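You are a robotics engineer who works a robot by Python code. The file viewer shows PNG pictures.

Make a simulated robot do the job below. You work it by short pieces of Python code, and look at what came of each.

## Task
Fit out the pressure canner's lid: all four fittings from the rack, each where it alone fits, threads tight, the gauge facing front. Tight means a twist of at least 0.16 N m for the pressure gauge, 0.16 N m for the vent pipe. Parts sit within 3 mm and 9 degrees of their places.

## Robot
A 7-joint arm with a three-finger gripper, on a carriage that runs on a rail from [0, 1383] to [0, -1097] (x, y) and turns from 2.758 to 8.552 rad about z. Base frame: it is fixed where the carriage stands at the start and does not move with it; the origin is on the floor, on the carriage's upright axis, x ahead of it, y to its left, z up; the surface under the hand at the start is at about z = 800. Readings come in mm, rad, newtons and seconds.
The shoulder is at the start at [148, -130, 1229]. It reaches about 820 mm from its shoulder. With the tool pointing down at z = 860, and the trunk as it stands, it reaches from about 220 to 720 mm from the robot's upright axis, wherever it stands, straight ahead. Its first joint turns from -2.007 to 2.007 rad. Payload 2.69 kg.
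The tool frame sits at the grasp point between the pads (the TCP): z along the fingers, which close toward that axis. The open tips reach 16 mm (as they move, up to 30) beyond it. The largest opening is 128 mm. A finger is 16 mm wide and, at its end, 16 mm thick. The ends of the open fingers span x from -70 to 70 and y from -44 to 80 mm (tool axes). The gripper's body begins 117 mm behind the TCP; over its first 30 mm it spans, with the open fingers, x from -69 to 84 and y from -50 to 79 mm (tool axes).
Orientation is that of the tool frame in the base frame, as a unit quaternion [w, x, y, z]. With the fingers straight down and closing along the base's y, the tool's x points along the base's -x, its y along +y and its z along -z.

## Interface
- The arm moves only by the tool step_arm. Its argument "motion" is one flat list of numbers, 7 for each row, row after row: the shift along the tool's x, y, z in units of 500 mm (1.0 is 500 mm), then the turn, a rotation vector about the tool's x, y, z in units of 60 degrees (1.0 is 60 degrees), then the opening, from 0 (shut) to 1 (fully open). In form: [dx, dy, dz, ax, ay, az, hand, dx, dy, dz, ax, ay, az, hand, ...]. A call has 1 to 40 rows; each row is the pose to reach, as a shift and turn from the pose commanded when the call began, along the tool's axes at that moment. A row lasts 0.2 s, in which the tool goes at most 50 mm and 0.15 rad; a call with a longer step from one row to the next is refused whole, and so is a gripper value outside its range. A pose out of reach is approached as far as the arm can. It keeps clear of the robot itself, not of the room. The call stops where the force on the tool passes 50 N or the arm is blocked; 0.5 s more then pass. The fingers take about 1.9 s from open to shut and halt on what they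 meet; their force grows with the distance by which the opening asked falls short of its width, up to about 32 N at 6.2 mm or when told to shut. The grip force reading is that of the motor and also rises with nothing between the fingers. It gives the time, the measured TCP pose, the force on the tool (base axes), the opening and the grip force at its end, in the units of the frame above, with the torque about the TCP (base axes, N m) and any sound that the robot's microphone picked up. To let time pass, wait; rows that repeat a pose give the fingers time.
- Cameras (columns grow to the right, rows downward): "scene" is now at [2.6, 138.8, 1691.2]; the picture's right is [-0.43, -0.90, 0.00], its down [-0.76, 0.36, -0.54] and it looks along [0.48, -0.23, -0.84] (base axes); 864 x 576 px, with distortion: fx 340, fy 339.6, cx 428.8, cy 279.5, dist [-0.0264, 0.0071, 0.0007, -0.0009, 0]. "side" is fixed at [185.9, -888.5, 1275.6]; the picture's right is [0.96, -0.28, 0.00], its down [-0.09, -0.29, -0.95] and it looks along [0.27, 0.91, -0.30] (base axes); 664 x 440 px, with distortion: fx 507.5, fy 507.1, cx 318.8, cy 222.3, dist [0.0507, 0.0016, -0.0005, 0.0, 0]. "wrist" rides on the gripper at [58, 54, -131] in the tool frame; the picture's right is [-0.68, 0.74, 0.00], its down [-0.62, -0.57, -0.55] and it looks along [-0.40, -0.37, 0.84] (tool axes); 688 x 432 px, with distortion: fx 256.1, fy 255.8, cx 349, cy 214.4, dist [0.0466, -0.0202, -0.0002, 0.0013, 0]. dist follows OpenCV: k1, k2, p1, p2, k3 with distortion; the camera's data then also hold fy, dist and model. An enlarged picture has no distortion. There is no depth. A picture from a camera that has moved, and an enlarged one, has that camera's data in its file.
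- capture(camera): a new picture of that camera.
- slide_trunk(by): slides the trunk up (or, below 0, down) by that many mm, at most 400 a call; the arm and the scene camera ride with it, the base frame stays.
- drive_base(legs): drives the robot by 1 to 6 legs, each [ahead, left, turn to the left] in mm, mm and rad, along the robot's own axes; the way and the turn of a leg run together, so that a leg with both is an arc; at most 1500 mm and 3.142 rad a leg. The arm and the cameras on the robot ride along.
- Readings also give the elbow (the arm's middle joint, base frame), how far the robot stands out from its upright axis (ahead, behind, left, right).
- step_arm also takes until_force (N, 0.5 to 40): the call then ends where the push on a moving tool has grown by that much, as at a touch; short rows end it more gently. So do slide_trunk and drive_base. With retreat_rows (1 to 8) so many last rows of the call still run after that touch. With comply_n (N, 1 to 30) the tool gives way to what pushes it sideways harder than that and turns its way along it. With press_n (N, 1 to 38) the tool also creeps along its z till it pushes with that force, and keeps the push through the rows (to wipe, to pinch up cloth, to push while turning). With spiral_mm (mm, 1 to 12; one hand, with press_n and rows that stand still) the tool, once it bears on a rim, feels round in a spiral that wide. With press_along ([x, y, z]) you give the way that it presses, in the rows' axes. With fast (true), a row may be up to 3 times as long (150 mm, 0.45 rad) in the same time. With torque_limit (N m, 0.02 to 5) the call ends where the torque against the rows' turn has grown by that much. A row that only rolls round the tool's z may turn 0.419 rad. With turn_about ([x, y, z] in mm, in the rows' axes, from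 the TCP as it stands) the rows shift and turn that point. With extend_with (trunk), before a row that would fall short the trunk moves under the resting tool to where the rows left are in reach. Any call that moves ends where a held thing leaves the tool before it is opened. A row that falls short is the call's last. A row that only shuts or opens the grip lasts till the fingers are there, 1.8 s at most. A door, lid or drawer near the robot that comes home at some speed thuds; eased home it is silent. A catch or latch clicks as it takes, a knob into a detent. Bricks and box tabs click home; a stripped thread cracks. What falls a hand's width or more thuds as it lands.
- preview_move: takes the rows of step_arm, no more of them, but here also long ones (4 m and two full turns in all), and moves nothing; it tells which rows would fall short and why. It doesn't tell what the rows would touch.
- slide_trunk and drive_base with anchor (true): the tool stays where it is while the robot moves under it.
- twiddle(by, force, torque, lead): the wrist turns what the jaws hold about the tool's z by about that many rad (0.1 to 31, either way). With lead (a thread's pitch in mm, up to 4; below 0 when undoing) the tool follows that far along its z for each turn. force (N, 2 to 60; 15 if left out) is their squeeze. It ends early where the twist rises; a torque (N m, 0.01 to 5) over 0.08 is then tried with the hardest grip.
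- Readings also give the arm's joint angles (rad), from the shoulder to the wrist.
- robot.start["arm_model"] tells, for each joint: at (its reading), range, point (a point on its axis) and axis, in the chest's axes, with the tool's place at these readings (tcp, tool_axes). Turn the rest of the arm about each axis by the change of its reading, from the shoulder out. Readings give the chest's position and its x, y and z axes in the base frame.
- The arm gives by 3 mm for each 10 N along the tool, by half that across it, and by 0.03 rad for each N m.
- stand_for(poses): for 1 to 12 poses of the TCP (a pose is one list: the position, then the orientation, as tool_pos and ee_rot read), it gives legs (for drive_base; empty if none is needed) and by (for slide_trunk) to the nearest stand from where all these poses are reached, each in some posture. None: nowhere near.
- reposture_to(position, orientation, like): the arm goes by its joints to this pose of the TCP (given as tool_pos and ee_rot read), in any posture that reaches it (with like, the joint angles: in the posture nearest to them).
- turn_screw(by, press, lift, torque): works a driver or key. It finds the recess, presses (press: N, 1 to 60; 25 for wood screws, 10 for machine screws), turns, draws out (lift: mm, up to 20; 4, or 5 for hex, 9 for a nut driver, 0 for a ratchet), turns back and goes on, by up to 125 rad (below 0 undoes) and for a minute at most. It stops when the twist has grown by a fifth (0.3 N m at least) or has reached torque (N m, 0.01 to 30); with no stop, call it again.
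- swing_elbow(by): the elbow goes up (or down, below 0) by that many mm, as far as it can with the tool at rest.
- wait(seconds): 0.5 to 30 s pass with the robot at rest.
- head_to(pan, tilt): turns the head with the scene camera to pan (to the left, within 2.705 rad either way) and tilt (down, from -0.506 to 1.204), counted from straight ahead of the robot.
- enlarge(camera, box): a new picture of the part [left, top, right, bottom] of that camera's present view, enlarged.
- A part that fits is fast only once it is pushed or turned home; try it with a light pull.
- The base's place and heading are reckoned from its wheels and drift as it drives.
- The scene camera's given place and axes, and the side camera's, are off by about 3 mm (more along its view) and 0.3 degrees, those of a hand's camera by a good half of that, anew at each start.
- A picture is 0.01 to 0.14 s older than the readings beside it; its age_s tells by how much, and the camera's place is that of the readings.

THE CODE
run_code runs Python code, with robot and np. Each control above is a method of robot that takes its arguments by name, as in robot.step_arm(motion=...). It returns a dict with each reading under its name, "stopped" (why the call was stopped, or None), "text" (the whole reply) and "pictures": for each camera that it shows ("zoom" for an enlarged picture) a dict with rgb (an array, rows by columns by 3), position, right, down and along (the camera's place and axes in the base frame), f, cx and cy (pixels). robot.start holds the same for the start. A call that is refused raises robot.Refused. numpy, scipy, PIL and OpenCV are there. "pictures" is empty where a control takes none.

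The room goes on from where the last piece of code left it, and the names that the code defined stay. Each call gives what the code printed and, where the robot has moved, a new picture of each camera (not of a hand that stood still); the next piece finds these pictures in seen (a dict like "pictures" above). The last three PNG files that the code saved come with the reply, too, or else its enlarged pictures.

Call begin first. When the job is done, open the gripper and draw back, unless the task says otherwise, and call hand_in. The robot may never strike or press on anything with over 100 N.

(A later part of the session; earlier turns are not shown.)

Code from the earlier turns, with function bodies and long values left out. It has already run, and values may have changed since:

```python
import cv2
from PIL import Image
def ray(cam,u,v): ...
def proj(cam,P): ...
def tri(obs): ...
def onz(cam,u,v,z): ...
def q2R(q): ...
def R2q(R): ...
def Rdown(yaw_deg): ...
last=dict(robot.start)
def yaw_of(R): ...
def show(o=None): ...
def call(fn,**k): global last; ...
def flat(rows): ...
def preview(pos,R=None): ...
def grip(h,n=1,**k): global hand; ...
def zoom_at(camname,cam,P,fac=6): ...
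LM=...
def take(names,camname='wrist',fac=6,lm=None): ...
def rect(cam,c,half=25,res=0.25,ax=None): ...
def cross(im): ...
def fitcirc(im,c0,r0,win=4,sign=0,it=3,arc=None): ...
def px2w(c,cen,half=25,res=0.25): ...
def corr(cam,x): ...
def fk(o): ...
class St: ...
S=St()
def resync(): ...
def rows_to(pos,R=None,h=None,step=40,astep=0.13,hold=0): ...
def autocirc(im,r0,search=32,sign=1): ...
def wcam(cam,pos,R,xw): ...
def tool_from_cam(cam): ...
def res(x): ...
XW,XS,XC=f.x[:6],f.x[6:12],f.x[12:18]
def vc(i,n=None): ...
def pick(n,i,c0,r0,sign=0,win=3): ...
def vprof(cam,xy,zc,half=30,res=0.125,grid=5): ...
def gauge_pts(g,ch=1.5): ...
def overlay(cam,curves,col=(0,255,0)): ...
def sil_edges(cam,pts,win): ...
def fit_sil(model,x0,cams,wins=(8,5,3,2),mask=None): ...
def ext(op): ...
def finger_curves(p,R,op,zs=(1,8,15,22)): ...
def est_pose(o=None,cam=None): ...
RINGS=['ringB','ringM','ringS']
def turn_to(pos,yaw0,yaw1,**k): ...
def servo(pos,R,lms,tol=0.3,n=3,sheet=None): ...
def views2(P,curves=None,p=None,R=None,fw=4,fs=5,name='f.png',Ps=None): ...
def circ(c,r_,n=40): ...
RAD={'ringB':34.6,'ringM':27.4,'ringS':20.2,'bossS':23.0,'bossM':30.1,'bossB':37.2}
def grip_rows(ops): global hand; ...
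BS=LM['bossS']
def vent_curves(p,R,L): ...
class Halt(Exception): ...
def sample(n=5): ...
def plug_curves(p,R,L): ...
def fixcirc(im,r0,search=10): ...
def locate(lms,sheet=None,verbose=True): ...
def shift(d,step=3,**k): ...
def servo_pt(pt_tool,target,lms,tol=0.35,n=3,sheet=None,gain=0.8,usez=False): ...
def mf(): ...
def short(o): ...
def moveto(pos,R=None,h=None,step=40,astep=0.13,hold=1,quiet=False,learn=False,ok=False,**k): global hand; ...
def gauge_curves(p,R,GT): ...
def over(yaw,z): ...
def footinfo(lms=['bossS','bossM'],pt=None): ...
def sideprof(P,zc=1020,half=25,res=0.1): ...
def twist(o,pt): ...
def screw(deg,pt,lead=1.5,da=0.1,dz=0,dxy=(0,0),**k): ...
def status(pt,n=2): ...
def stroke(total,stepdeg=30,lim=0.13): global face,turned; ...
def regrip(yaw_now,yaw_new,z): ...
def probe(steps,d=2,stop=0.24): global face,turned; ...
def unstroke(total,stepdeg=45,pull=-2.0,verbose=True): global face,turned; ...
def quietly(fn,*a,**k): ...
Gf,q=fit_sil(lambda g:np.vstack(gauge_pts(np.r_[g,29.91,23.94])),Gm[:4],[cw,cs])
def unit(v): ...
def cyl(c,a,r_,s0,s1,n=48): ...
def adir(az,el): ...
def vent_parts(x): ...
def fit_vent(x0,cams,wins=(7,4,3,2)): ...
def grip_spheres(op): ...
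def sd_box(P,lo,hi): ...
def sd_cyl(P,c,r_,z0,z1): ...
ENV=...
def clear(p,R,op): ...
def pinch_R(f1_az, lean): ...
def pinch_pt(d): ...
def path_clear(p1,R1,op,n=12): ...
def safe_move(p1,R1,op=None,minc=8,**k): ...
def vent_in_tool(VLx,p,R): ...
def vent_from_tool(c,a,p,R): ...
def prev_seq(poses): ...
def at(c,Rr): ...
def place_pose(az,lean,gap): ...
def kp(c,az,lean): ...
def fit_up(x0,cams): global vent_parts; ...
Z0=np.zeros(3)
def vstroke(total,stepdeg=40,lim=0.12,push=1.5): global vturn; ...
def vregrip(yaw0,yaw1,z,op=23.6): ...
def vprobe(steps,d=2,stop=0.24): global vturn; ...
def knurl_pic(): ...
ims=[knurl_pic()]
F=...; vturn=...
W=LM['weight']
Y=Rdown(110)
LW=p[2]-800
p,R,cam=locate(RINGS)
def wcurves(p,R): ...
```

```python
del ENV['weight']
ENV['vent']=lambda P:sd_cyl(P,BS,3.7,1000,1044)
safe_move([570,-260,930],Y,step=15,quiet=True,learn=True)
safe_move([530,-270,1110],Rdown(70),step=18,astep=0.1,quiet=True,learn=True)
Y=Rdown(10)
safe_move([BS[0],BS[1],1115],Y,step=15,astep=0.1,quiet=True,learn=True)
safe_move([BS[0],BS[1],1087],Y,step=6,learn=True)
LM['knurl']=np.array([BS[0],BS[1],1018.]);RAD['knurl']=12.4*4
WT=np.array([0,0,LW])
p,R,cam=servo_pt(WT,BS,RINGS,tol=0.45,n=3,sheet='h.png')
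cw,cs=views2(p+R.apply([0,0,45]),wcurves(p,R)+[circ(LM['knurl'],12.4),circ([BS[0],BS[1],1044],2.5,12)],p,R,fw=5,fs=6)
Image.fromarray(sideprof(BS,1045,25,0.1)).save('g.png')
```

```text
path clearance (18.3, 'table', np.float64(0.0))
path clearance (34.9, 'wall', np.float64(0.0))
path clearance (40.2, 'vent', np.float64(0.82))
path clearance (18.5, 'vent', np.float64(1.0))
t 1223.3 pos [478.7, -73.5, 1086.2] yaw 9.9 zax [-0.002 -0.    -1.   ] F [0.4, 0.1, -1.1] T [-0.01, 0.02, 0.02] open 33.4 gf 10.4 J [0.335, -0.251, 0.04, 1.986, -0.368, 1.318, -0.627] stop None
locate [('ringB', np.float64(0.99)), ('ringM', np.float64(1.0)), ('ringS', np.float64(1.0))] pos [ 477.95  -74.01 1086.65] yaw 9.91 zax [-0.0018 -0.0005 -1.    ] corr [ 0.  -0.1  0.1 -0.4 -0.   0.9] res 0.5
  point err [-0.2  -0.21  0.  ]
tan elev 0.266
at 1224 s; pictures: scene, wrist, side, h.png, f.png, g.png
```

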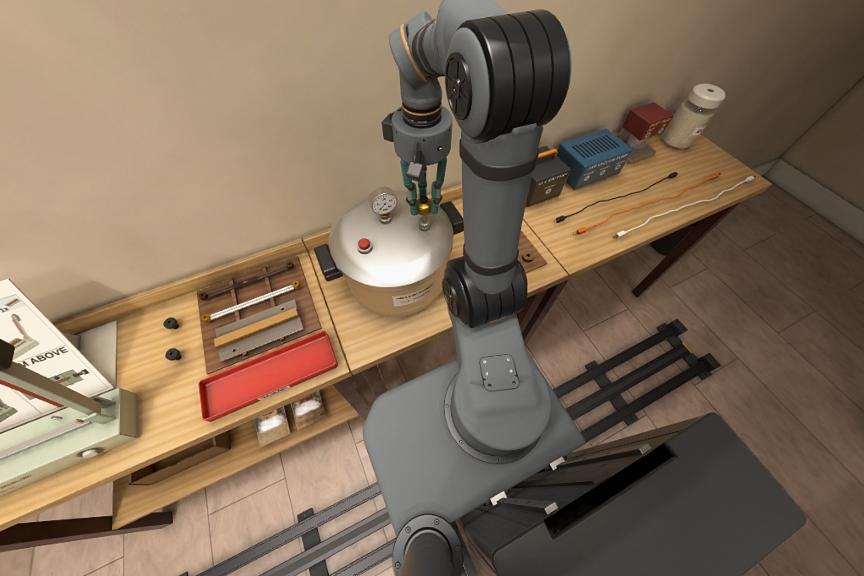

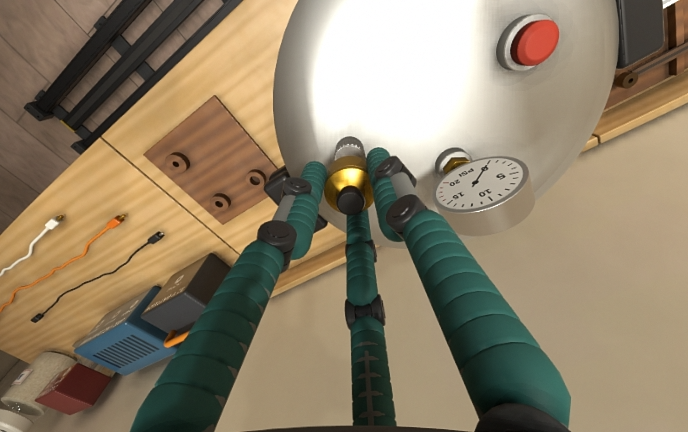

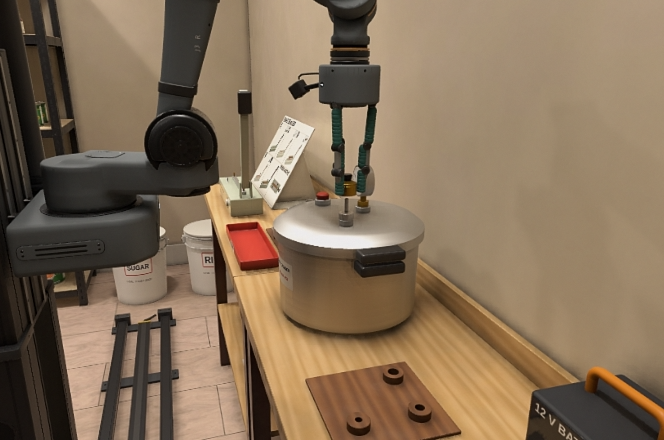

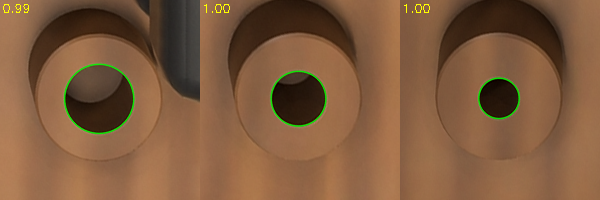

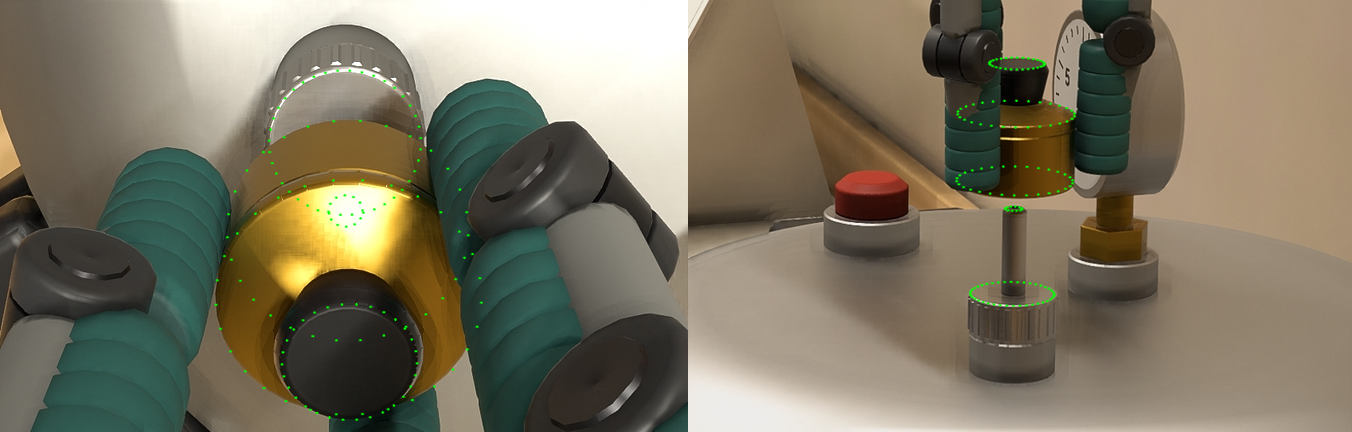

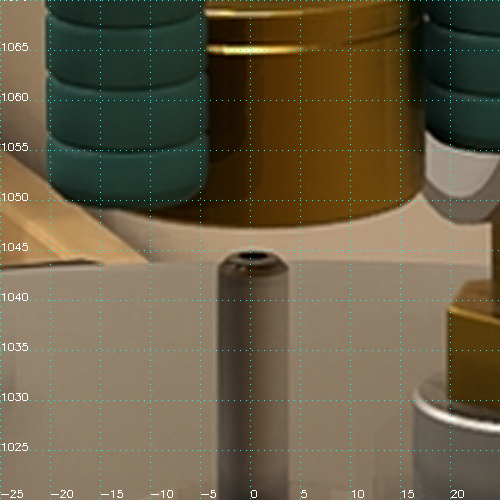

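```python
shift([-0.2,-0.2,-6],step=2);mf()
for k in range(3):
    o=shift([0,0,-11],step=0.8,until_force=3.5);F=mf()
    p,R,cam=locate(RINGS,verbose=False);print('weight bottom',(p+R.apply(WT)).round(2))
    if o['stopped']: break
Image.fromarray(sideprof(BS,1035,30,0.1)).save('g.png')
```

```text
['mean force: [-0.12, -0.45, -1.44]'] T [-0.02, -0.01, -0.04] pos [477.8, -73.7, 1080.1] open 33.4 10.0
    ['mean force: [2.15, -0.5, -0.8]'] T [-0.02, -0.08, -0.01] pos [476.3, -74.4, 1070.8] open 33.4 10.2
weight bottom [ 476.59  -74.04 1036.13]
["stopped in row 12: the force on the tool changed by as much as was asked; the commanded pose now lies on the row's line, as far along as the tool got"]
    ['mean force: [-0.03, -0.12, 0.05]'] T [0.02, 0.03, -0.01] pos [477.6, -73.9, 1061.4] open 33.4 10.3
weight bottom [ 477.18  -74.4  1026.9 ]
tan elev 0.278
at 1233 s; pictures: scene, wrist, side, g.png
```

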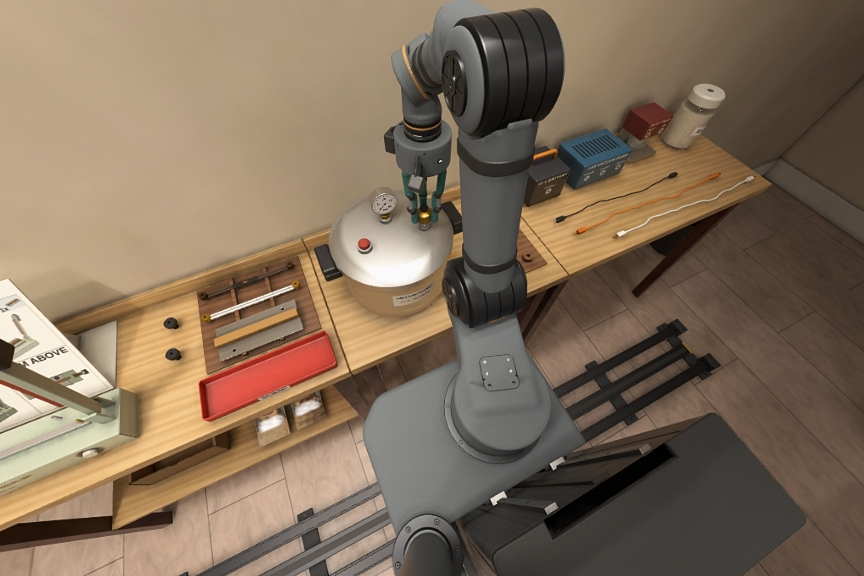

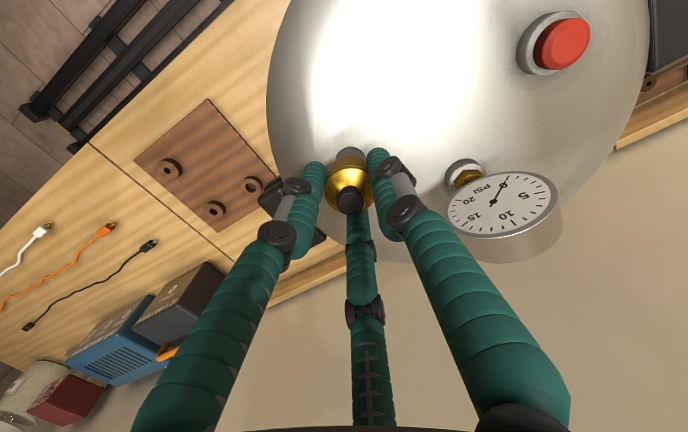

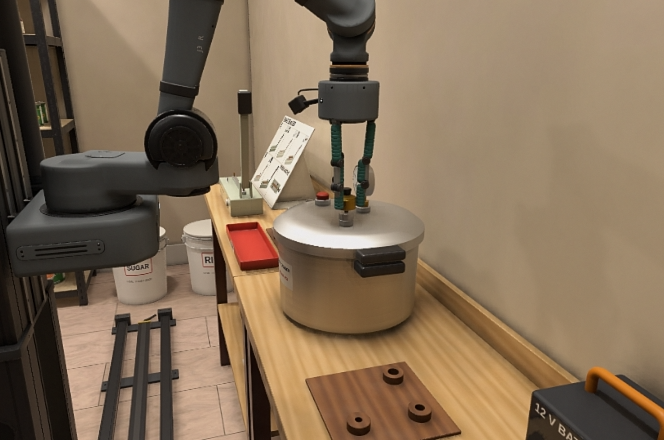

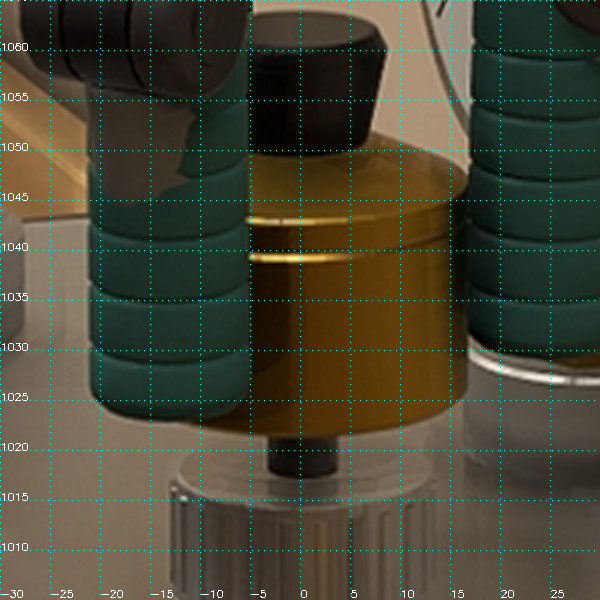

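```python
for k in range(4):
    shift([0,0,-1.0],step=0.5);F=mf()
    p,R,cam=locate(RINGS,verbose=False);print('weight bottom',(p+R.apply(WT)).round(2))
    if F[2]>8: break
shift([0,0,F[2]*0.3]);mf()
grip_rows([35,38,42,47,47]);resync();call('wait',seconds=1)
moveto(S.p+[0,0,70],None,step=8,quiet=True)
safe_move([450,-150,1170],Rdown(10),quiet=True);call('wait',seconds=2)
Image.fromarray(sideprof(BS,1032,35,0.1)).save('g.png')
```

```text
['mean force: [-0.77, -1.14, 2.52]'] T [0.02, 0.02, 0.0] pos [477.7, -73.7, 1061.4] open 33.4 9.8
weight bottom [ 477.26  -74.26 1026.84]
    ['mean force: [1.2, -0.71, 5.05]'] T [-0.03, -0.02, -0.02] pos [477.5, -73.7, 1061.3] open 33.4 10.2
weight bottom [ 477.03  -74.37 1027.53]
    ['mean force: [0.36, 0.07, 7.91]'] T [-0.03, -0.01, -0.02] pos [477.5, -73.6, 1061.2] open 33.2 10.1
weight bottom [ 476.89  -74.27 1027.38]
    ['mean force: [1.32, -0.84, 7.33]'] T [-0.02, -0.05, 0.0] pos [477.4, -73.5, 1061.2] open 33.2 9.9
weight bottom [ 477.    -74.32 1027.37]
    ['mean force: [2.26, -1.15, 2.4]'] T [-0.02, -0.06, -0.01] pos [477.5, -73.5, 1061.2] open 33.2 10.3
t 1241.2 pos [477.9, -73.4, 1061.3] yaw 10.0 zax [ 0.002  0.    -1.   ] F [-0.3, -0.8, -0.4] T [-0.03, 0.01, 0.01] open 47.0 gf 0.1 J [0.332, -0.246, 0.065, 2.07, -0.325, 1.182, -0.583] stop None
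path clearance (47.5, 'gauge', np.float64(0.0))
tan elev 0.281
at 1248 s; pictures: scene, wrist, side, g.png
```

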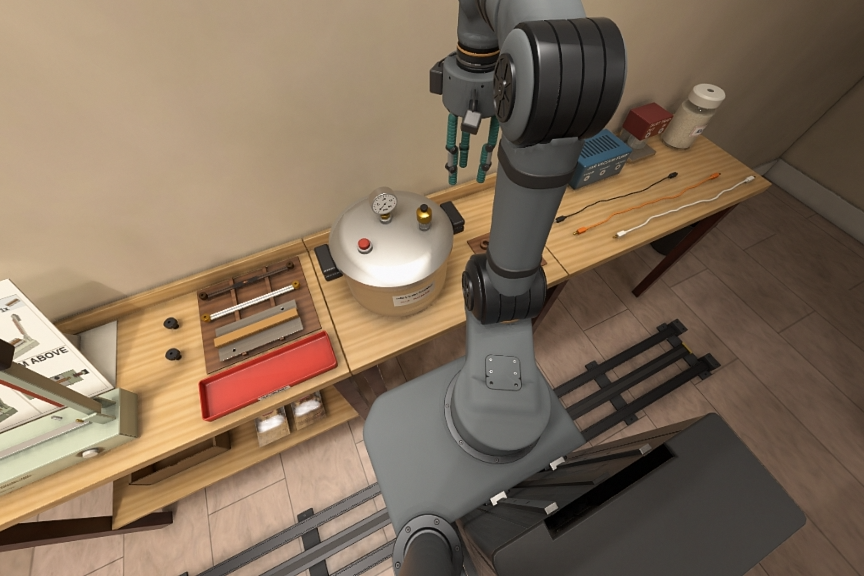

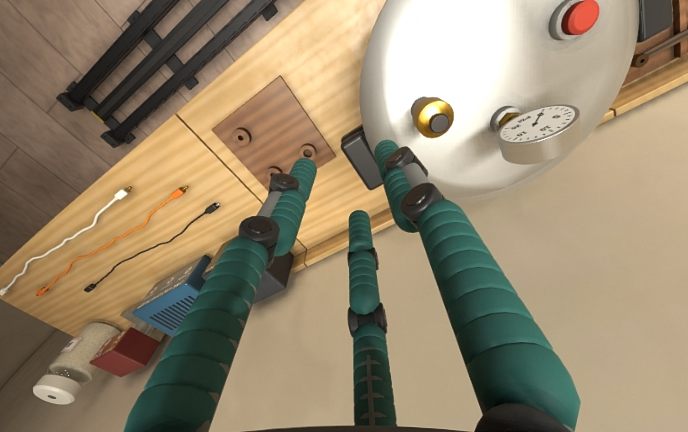

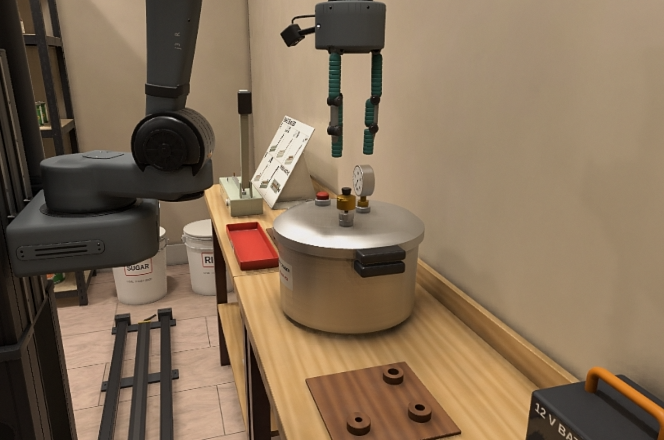

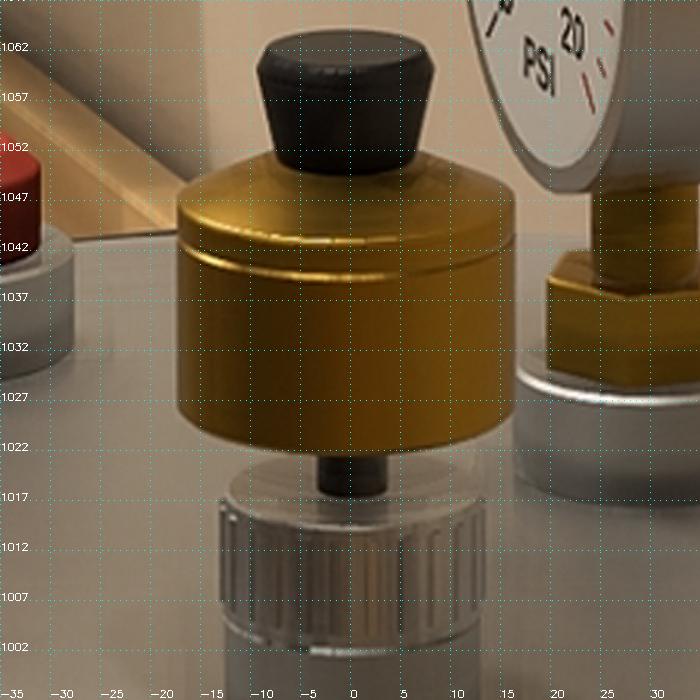

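```python
call('wait',seconds=0.5);p,R,cam=locate(RINGS,verbose=False)
cw=wcam(zoom_at('wrist',cam,Gf[:3],4),p,R,XW)
safe_move([380,-330,1200],Rdown(0),128,quiet=True);call('wait',seconds=3);show()
sc=robot.capture(camera='side')['pictures']['side'];cs=corr(zoom_at('side',sc,[500,-5,1040],4.5),XS)
Gl,q=fit_sil(lambda g:np.vstack(gauge_pts(np.r_[g,29.91,23.94])),Gf,[cw,cs]);print('gauge',Gl.round(2),q)
sn=robot.capture(camera='scene')['pictures']['scene'];zs_=zoom_at('scene',sn,[505,-5,1000],4.5)
Image.fromarray(np.hstack([cs['rgb'][:440],cv2.resize(zs_['rgb'],(660,440))])).save('f.png')
d=np.abs(sc['rgb'].astype(int)-robot.start['pictures']['side']['rgb'].astype(int)).sum(2)
Image.fromarray(np.clip(d*2,0,255).astype(np.uint8)).save('g.png')
```

```text
path clearance (113.0, 'gauge', np.float64(0.0))
t 1252.8 pos [378.0, -332.2, 1199.3] yaw -0.2 zax [-0.004  0.006 -1.   ] F [-0.4, -0.4, -0.7] T [-0.03, 0.01, 0.04] open 128.0 gf 0.1 J [0.876, -0.108, 0.14, 1.379, -0.661, 1.997, -1.424] stop None
gauge [ 538.05   -2.66 1056.05  177.54] 0.8090909090909091
at 1253 s; pictures: scene, wrist, side, f.png, g.png
```

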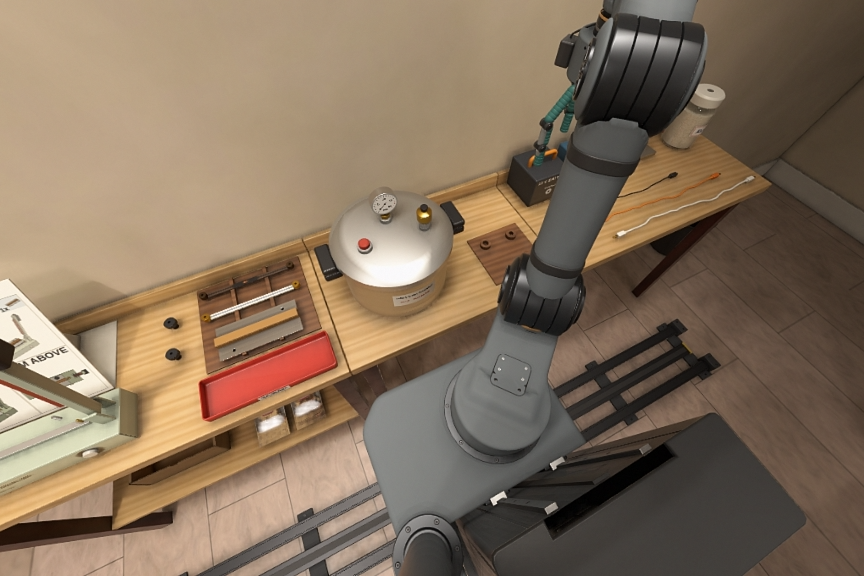

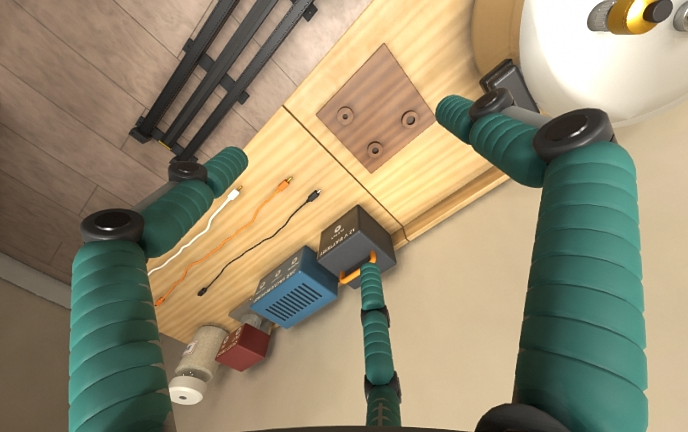

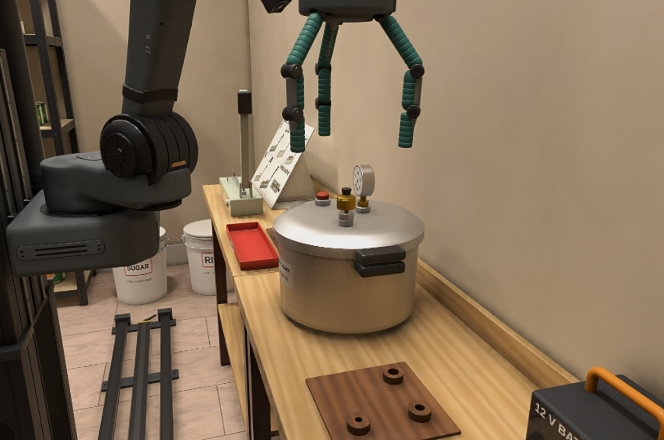

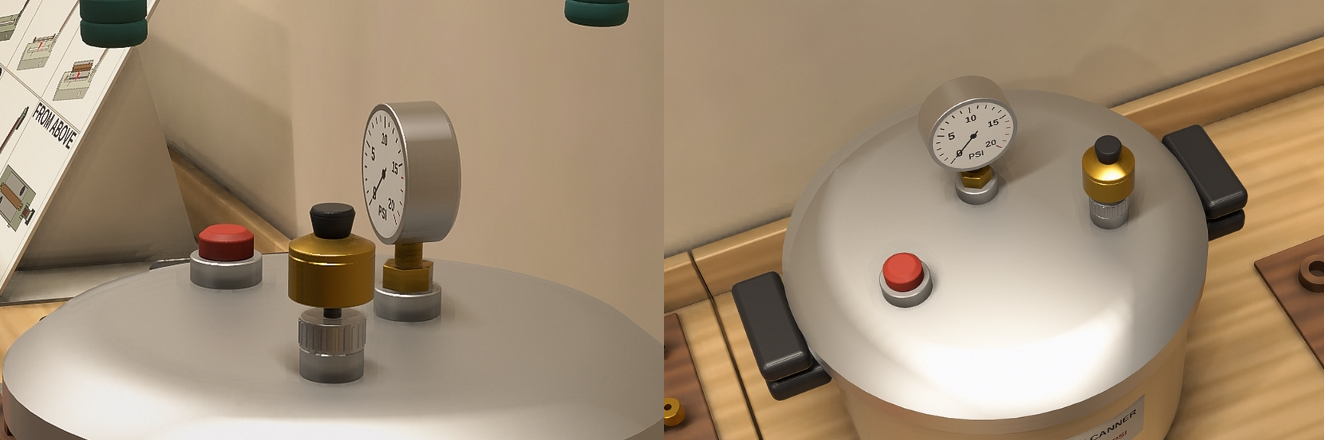

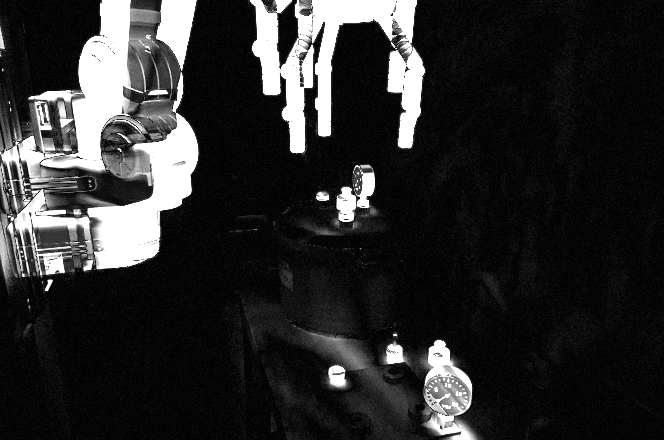

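Request:
hand_in()

```text
Handed in.
```

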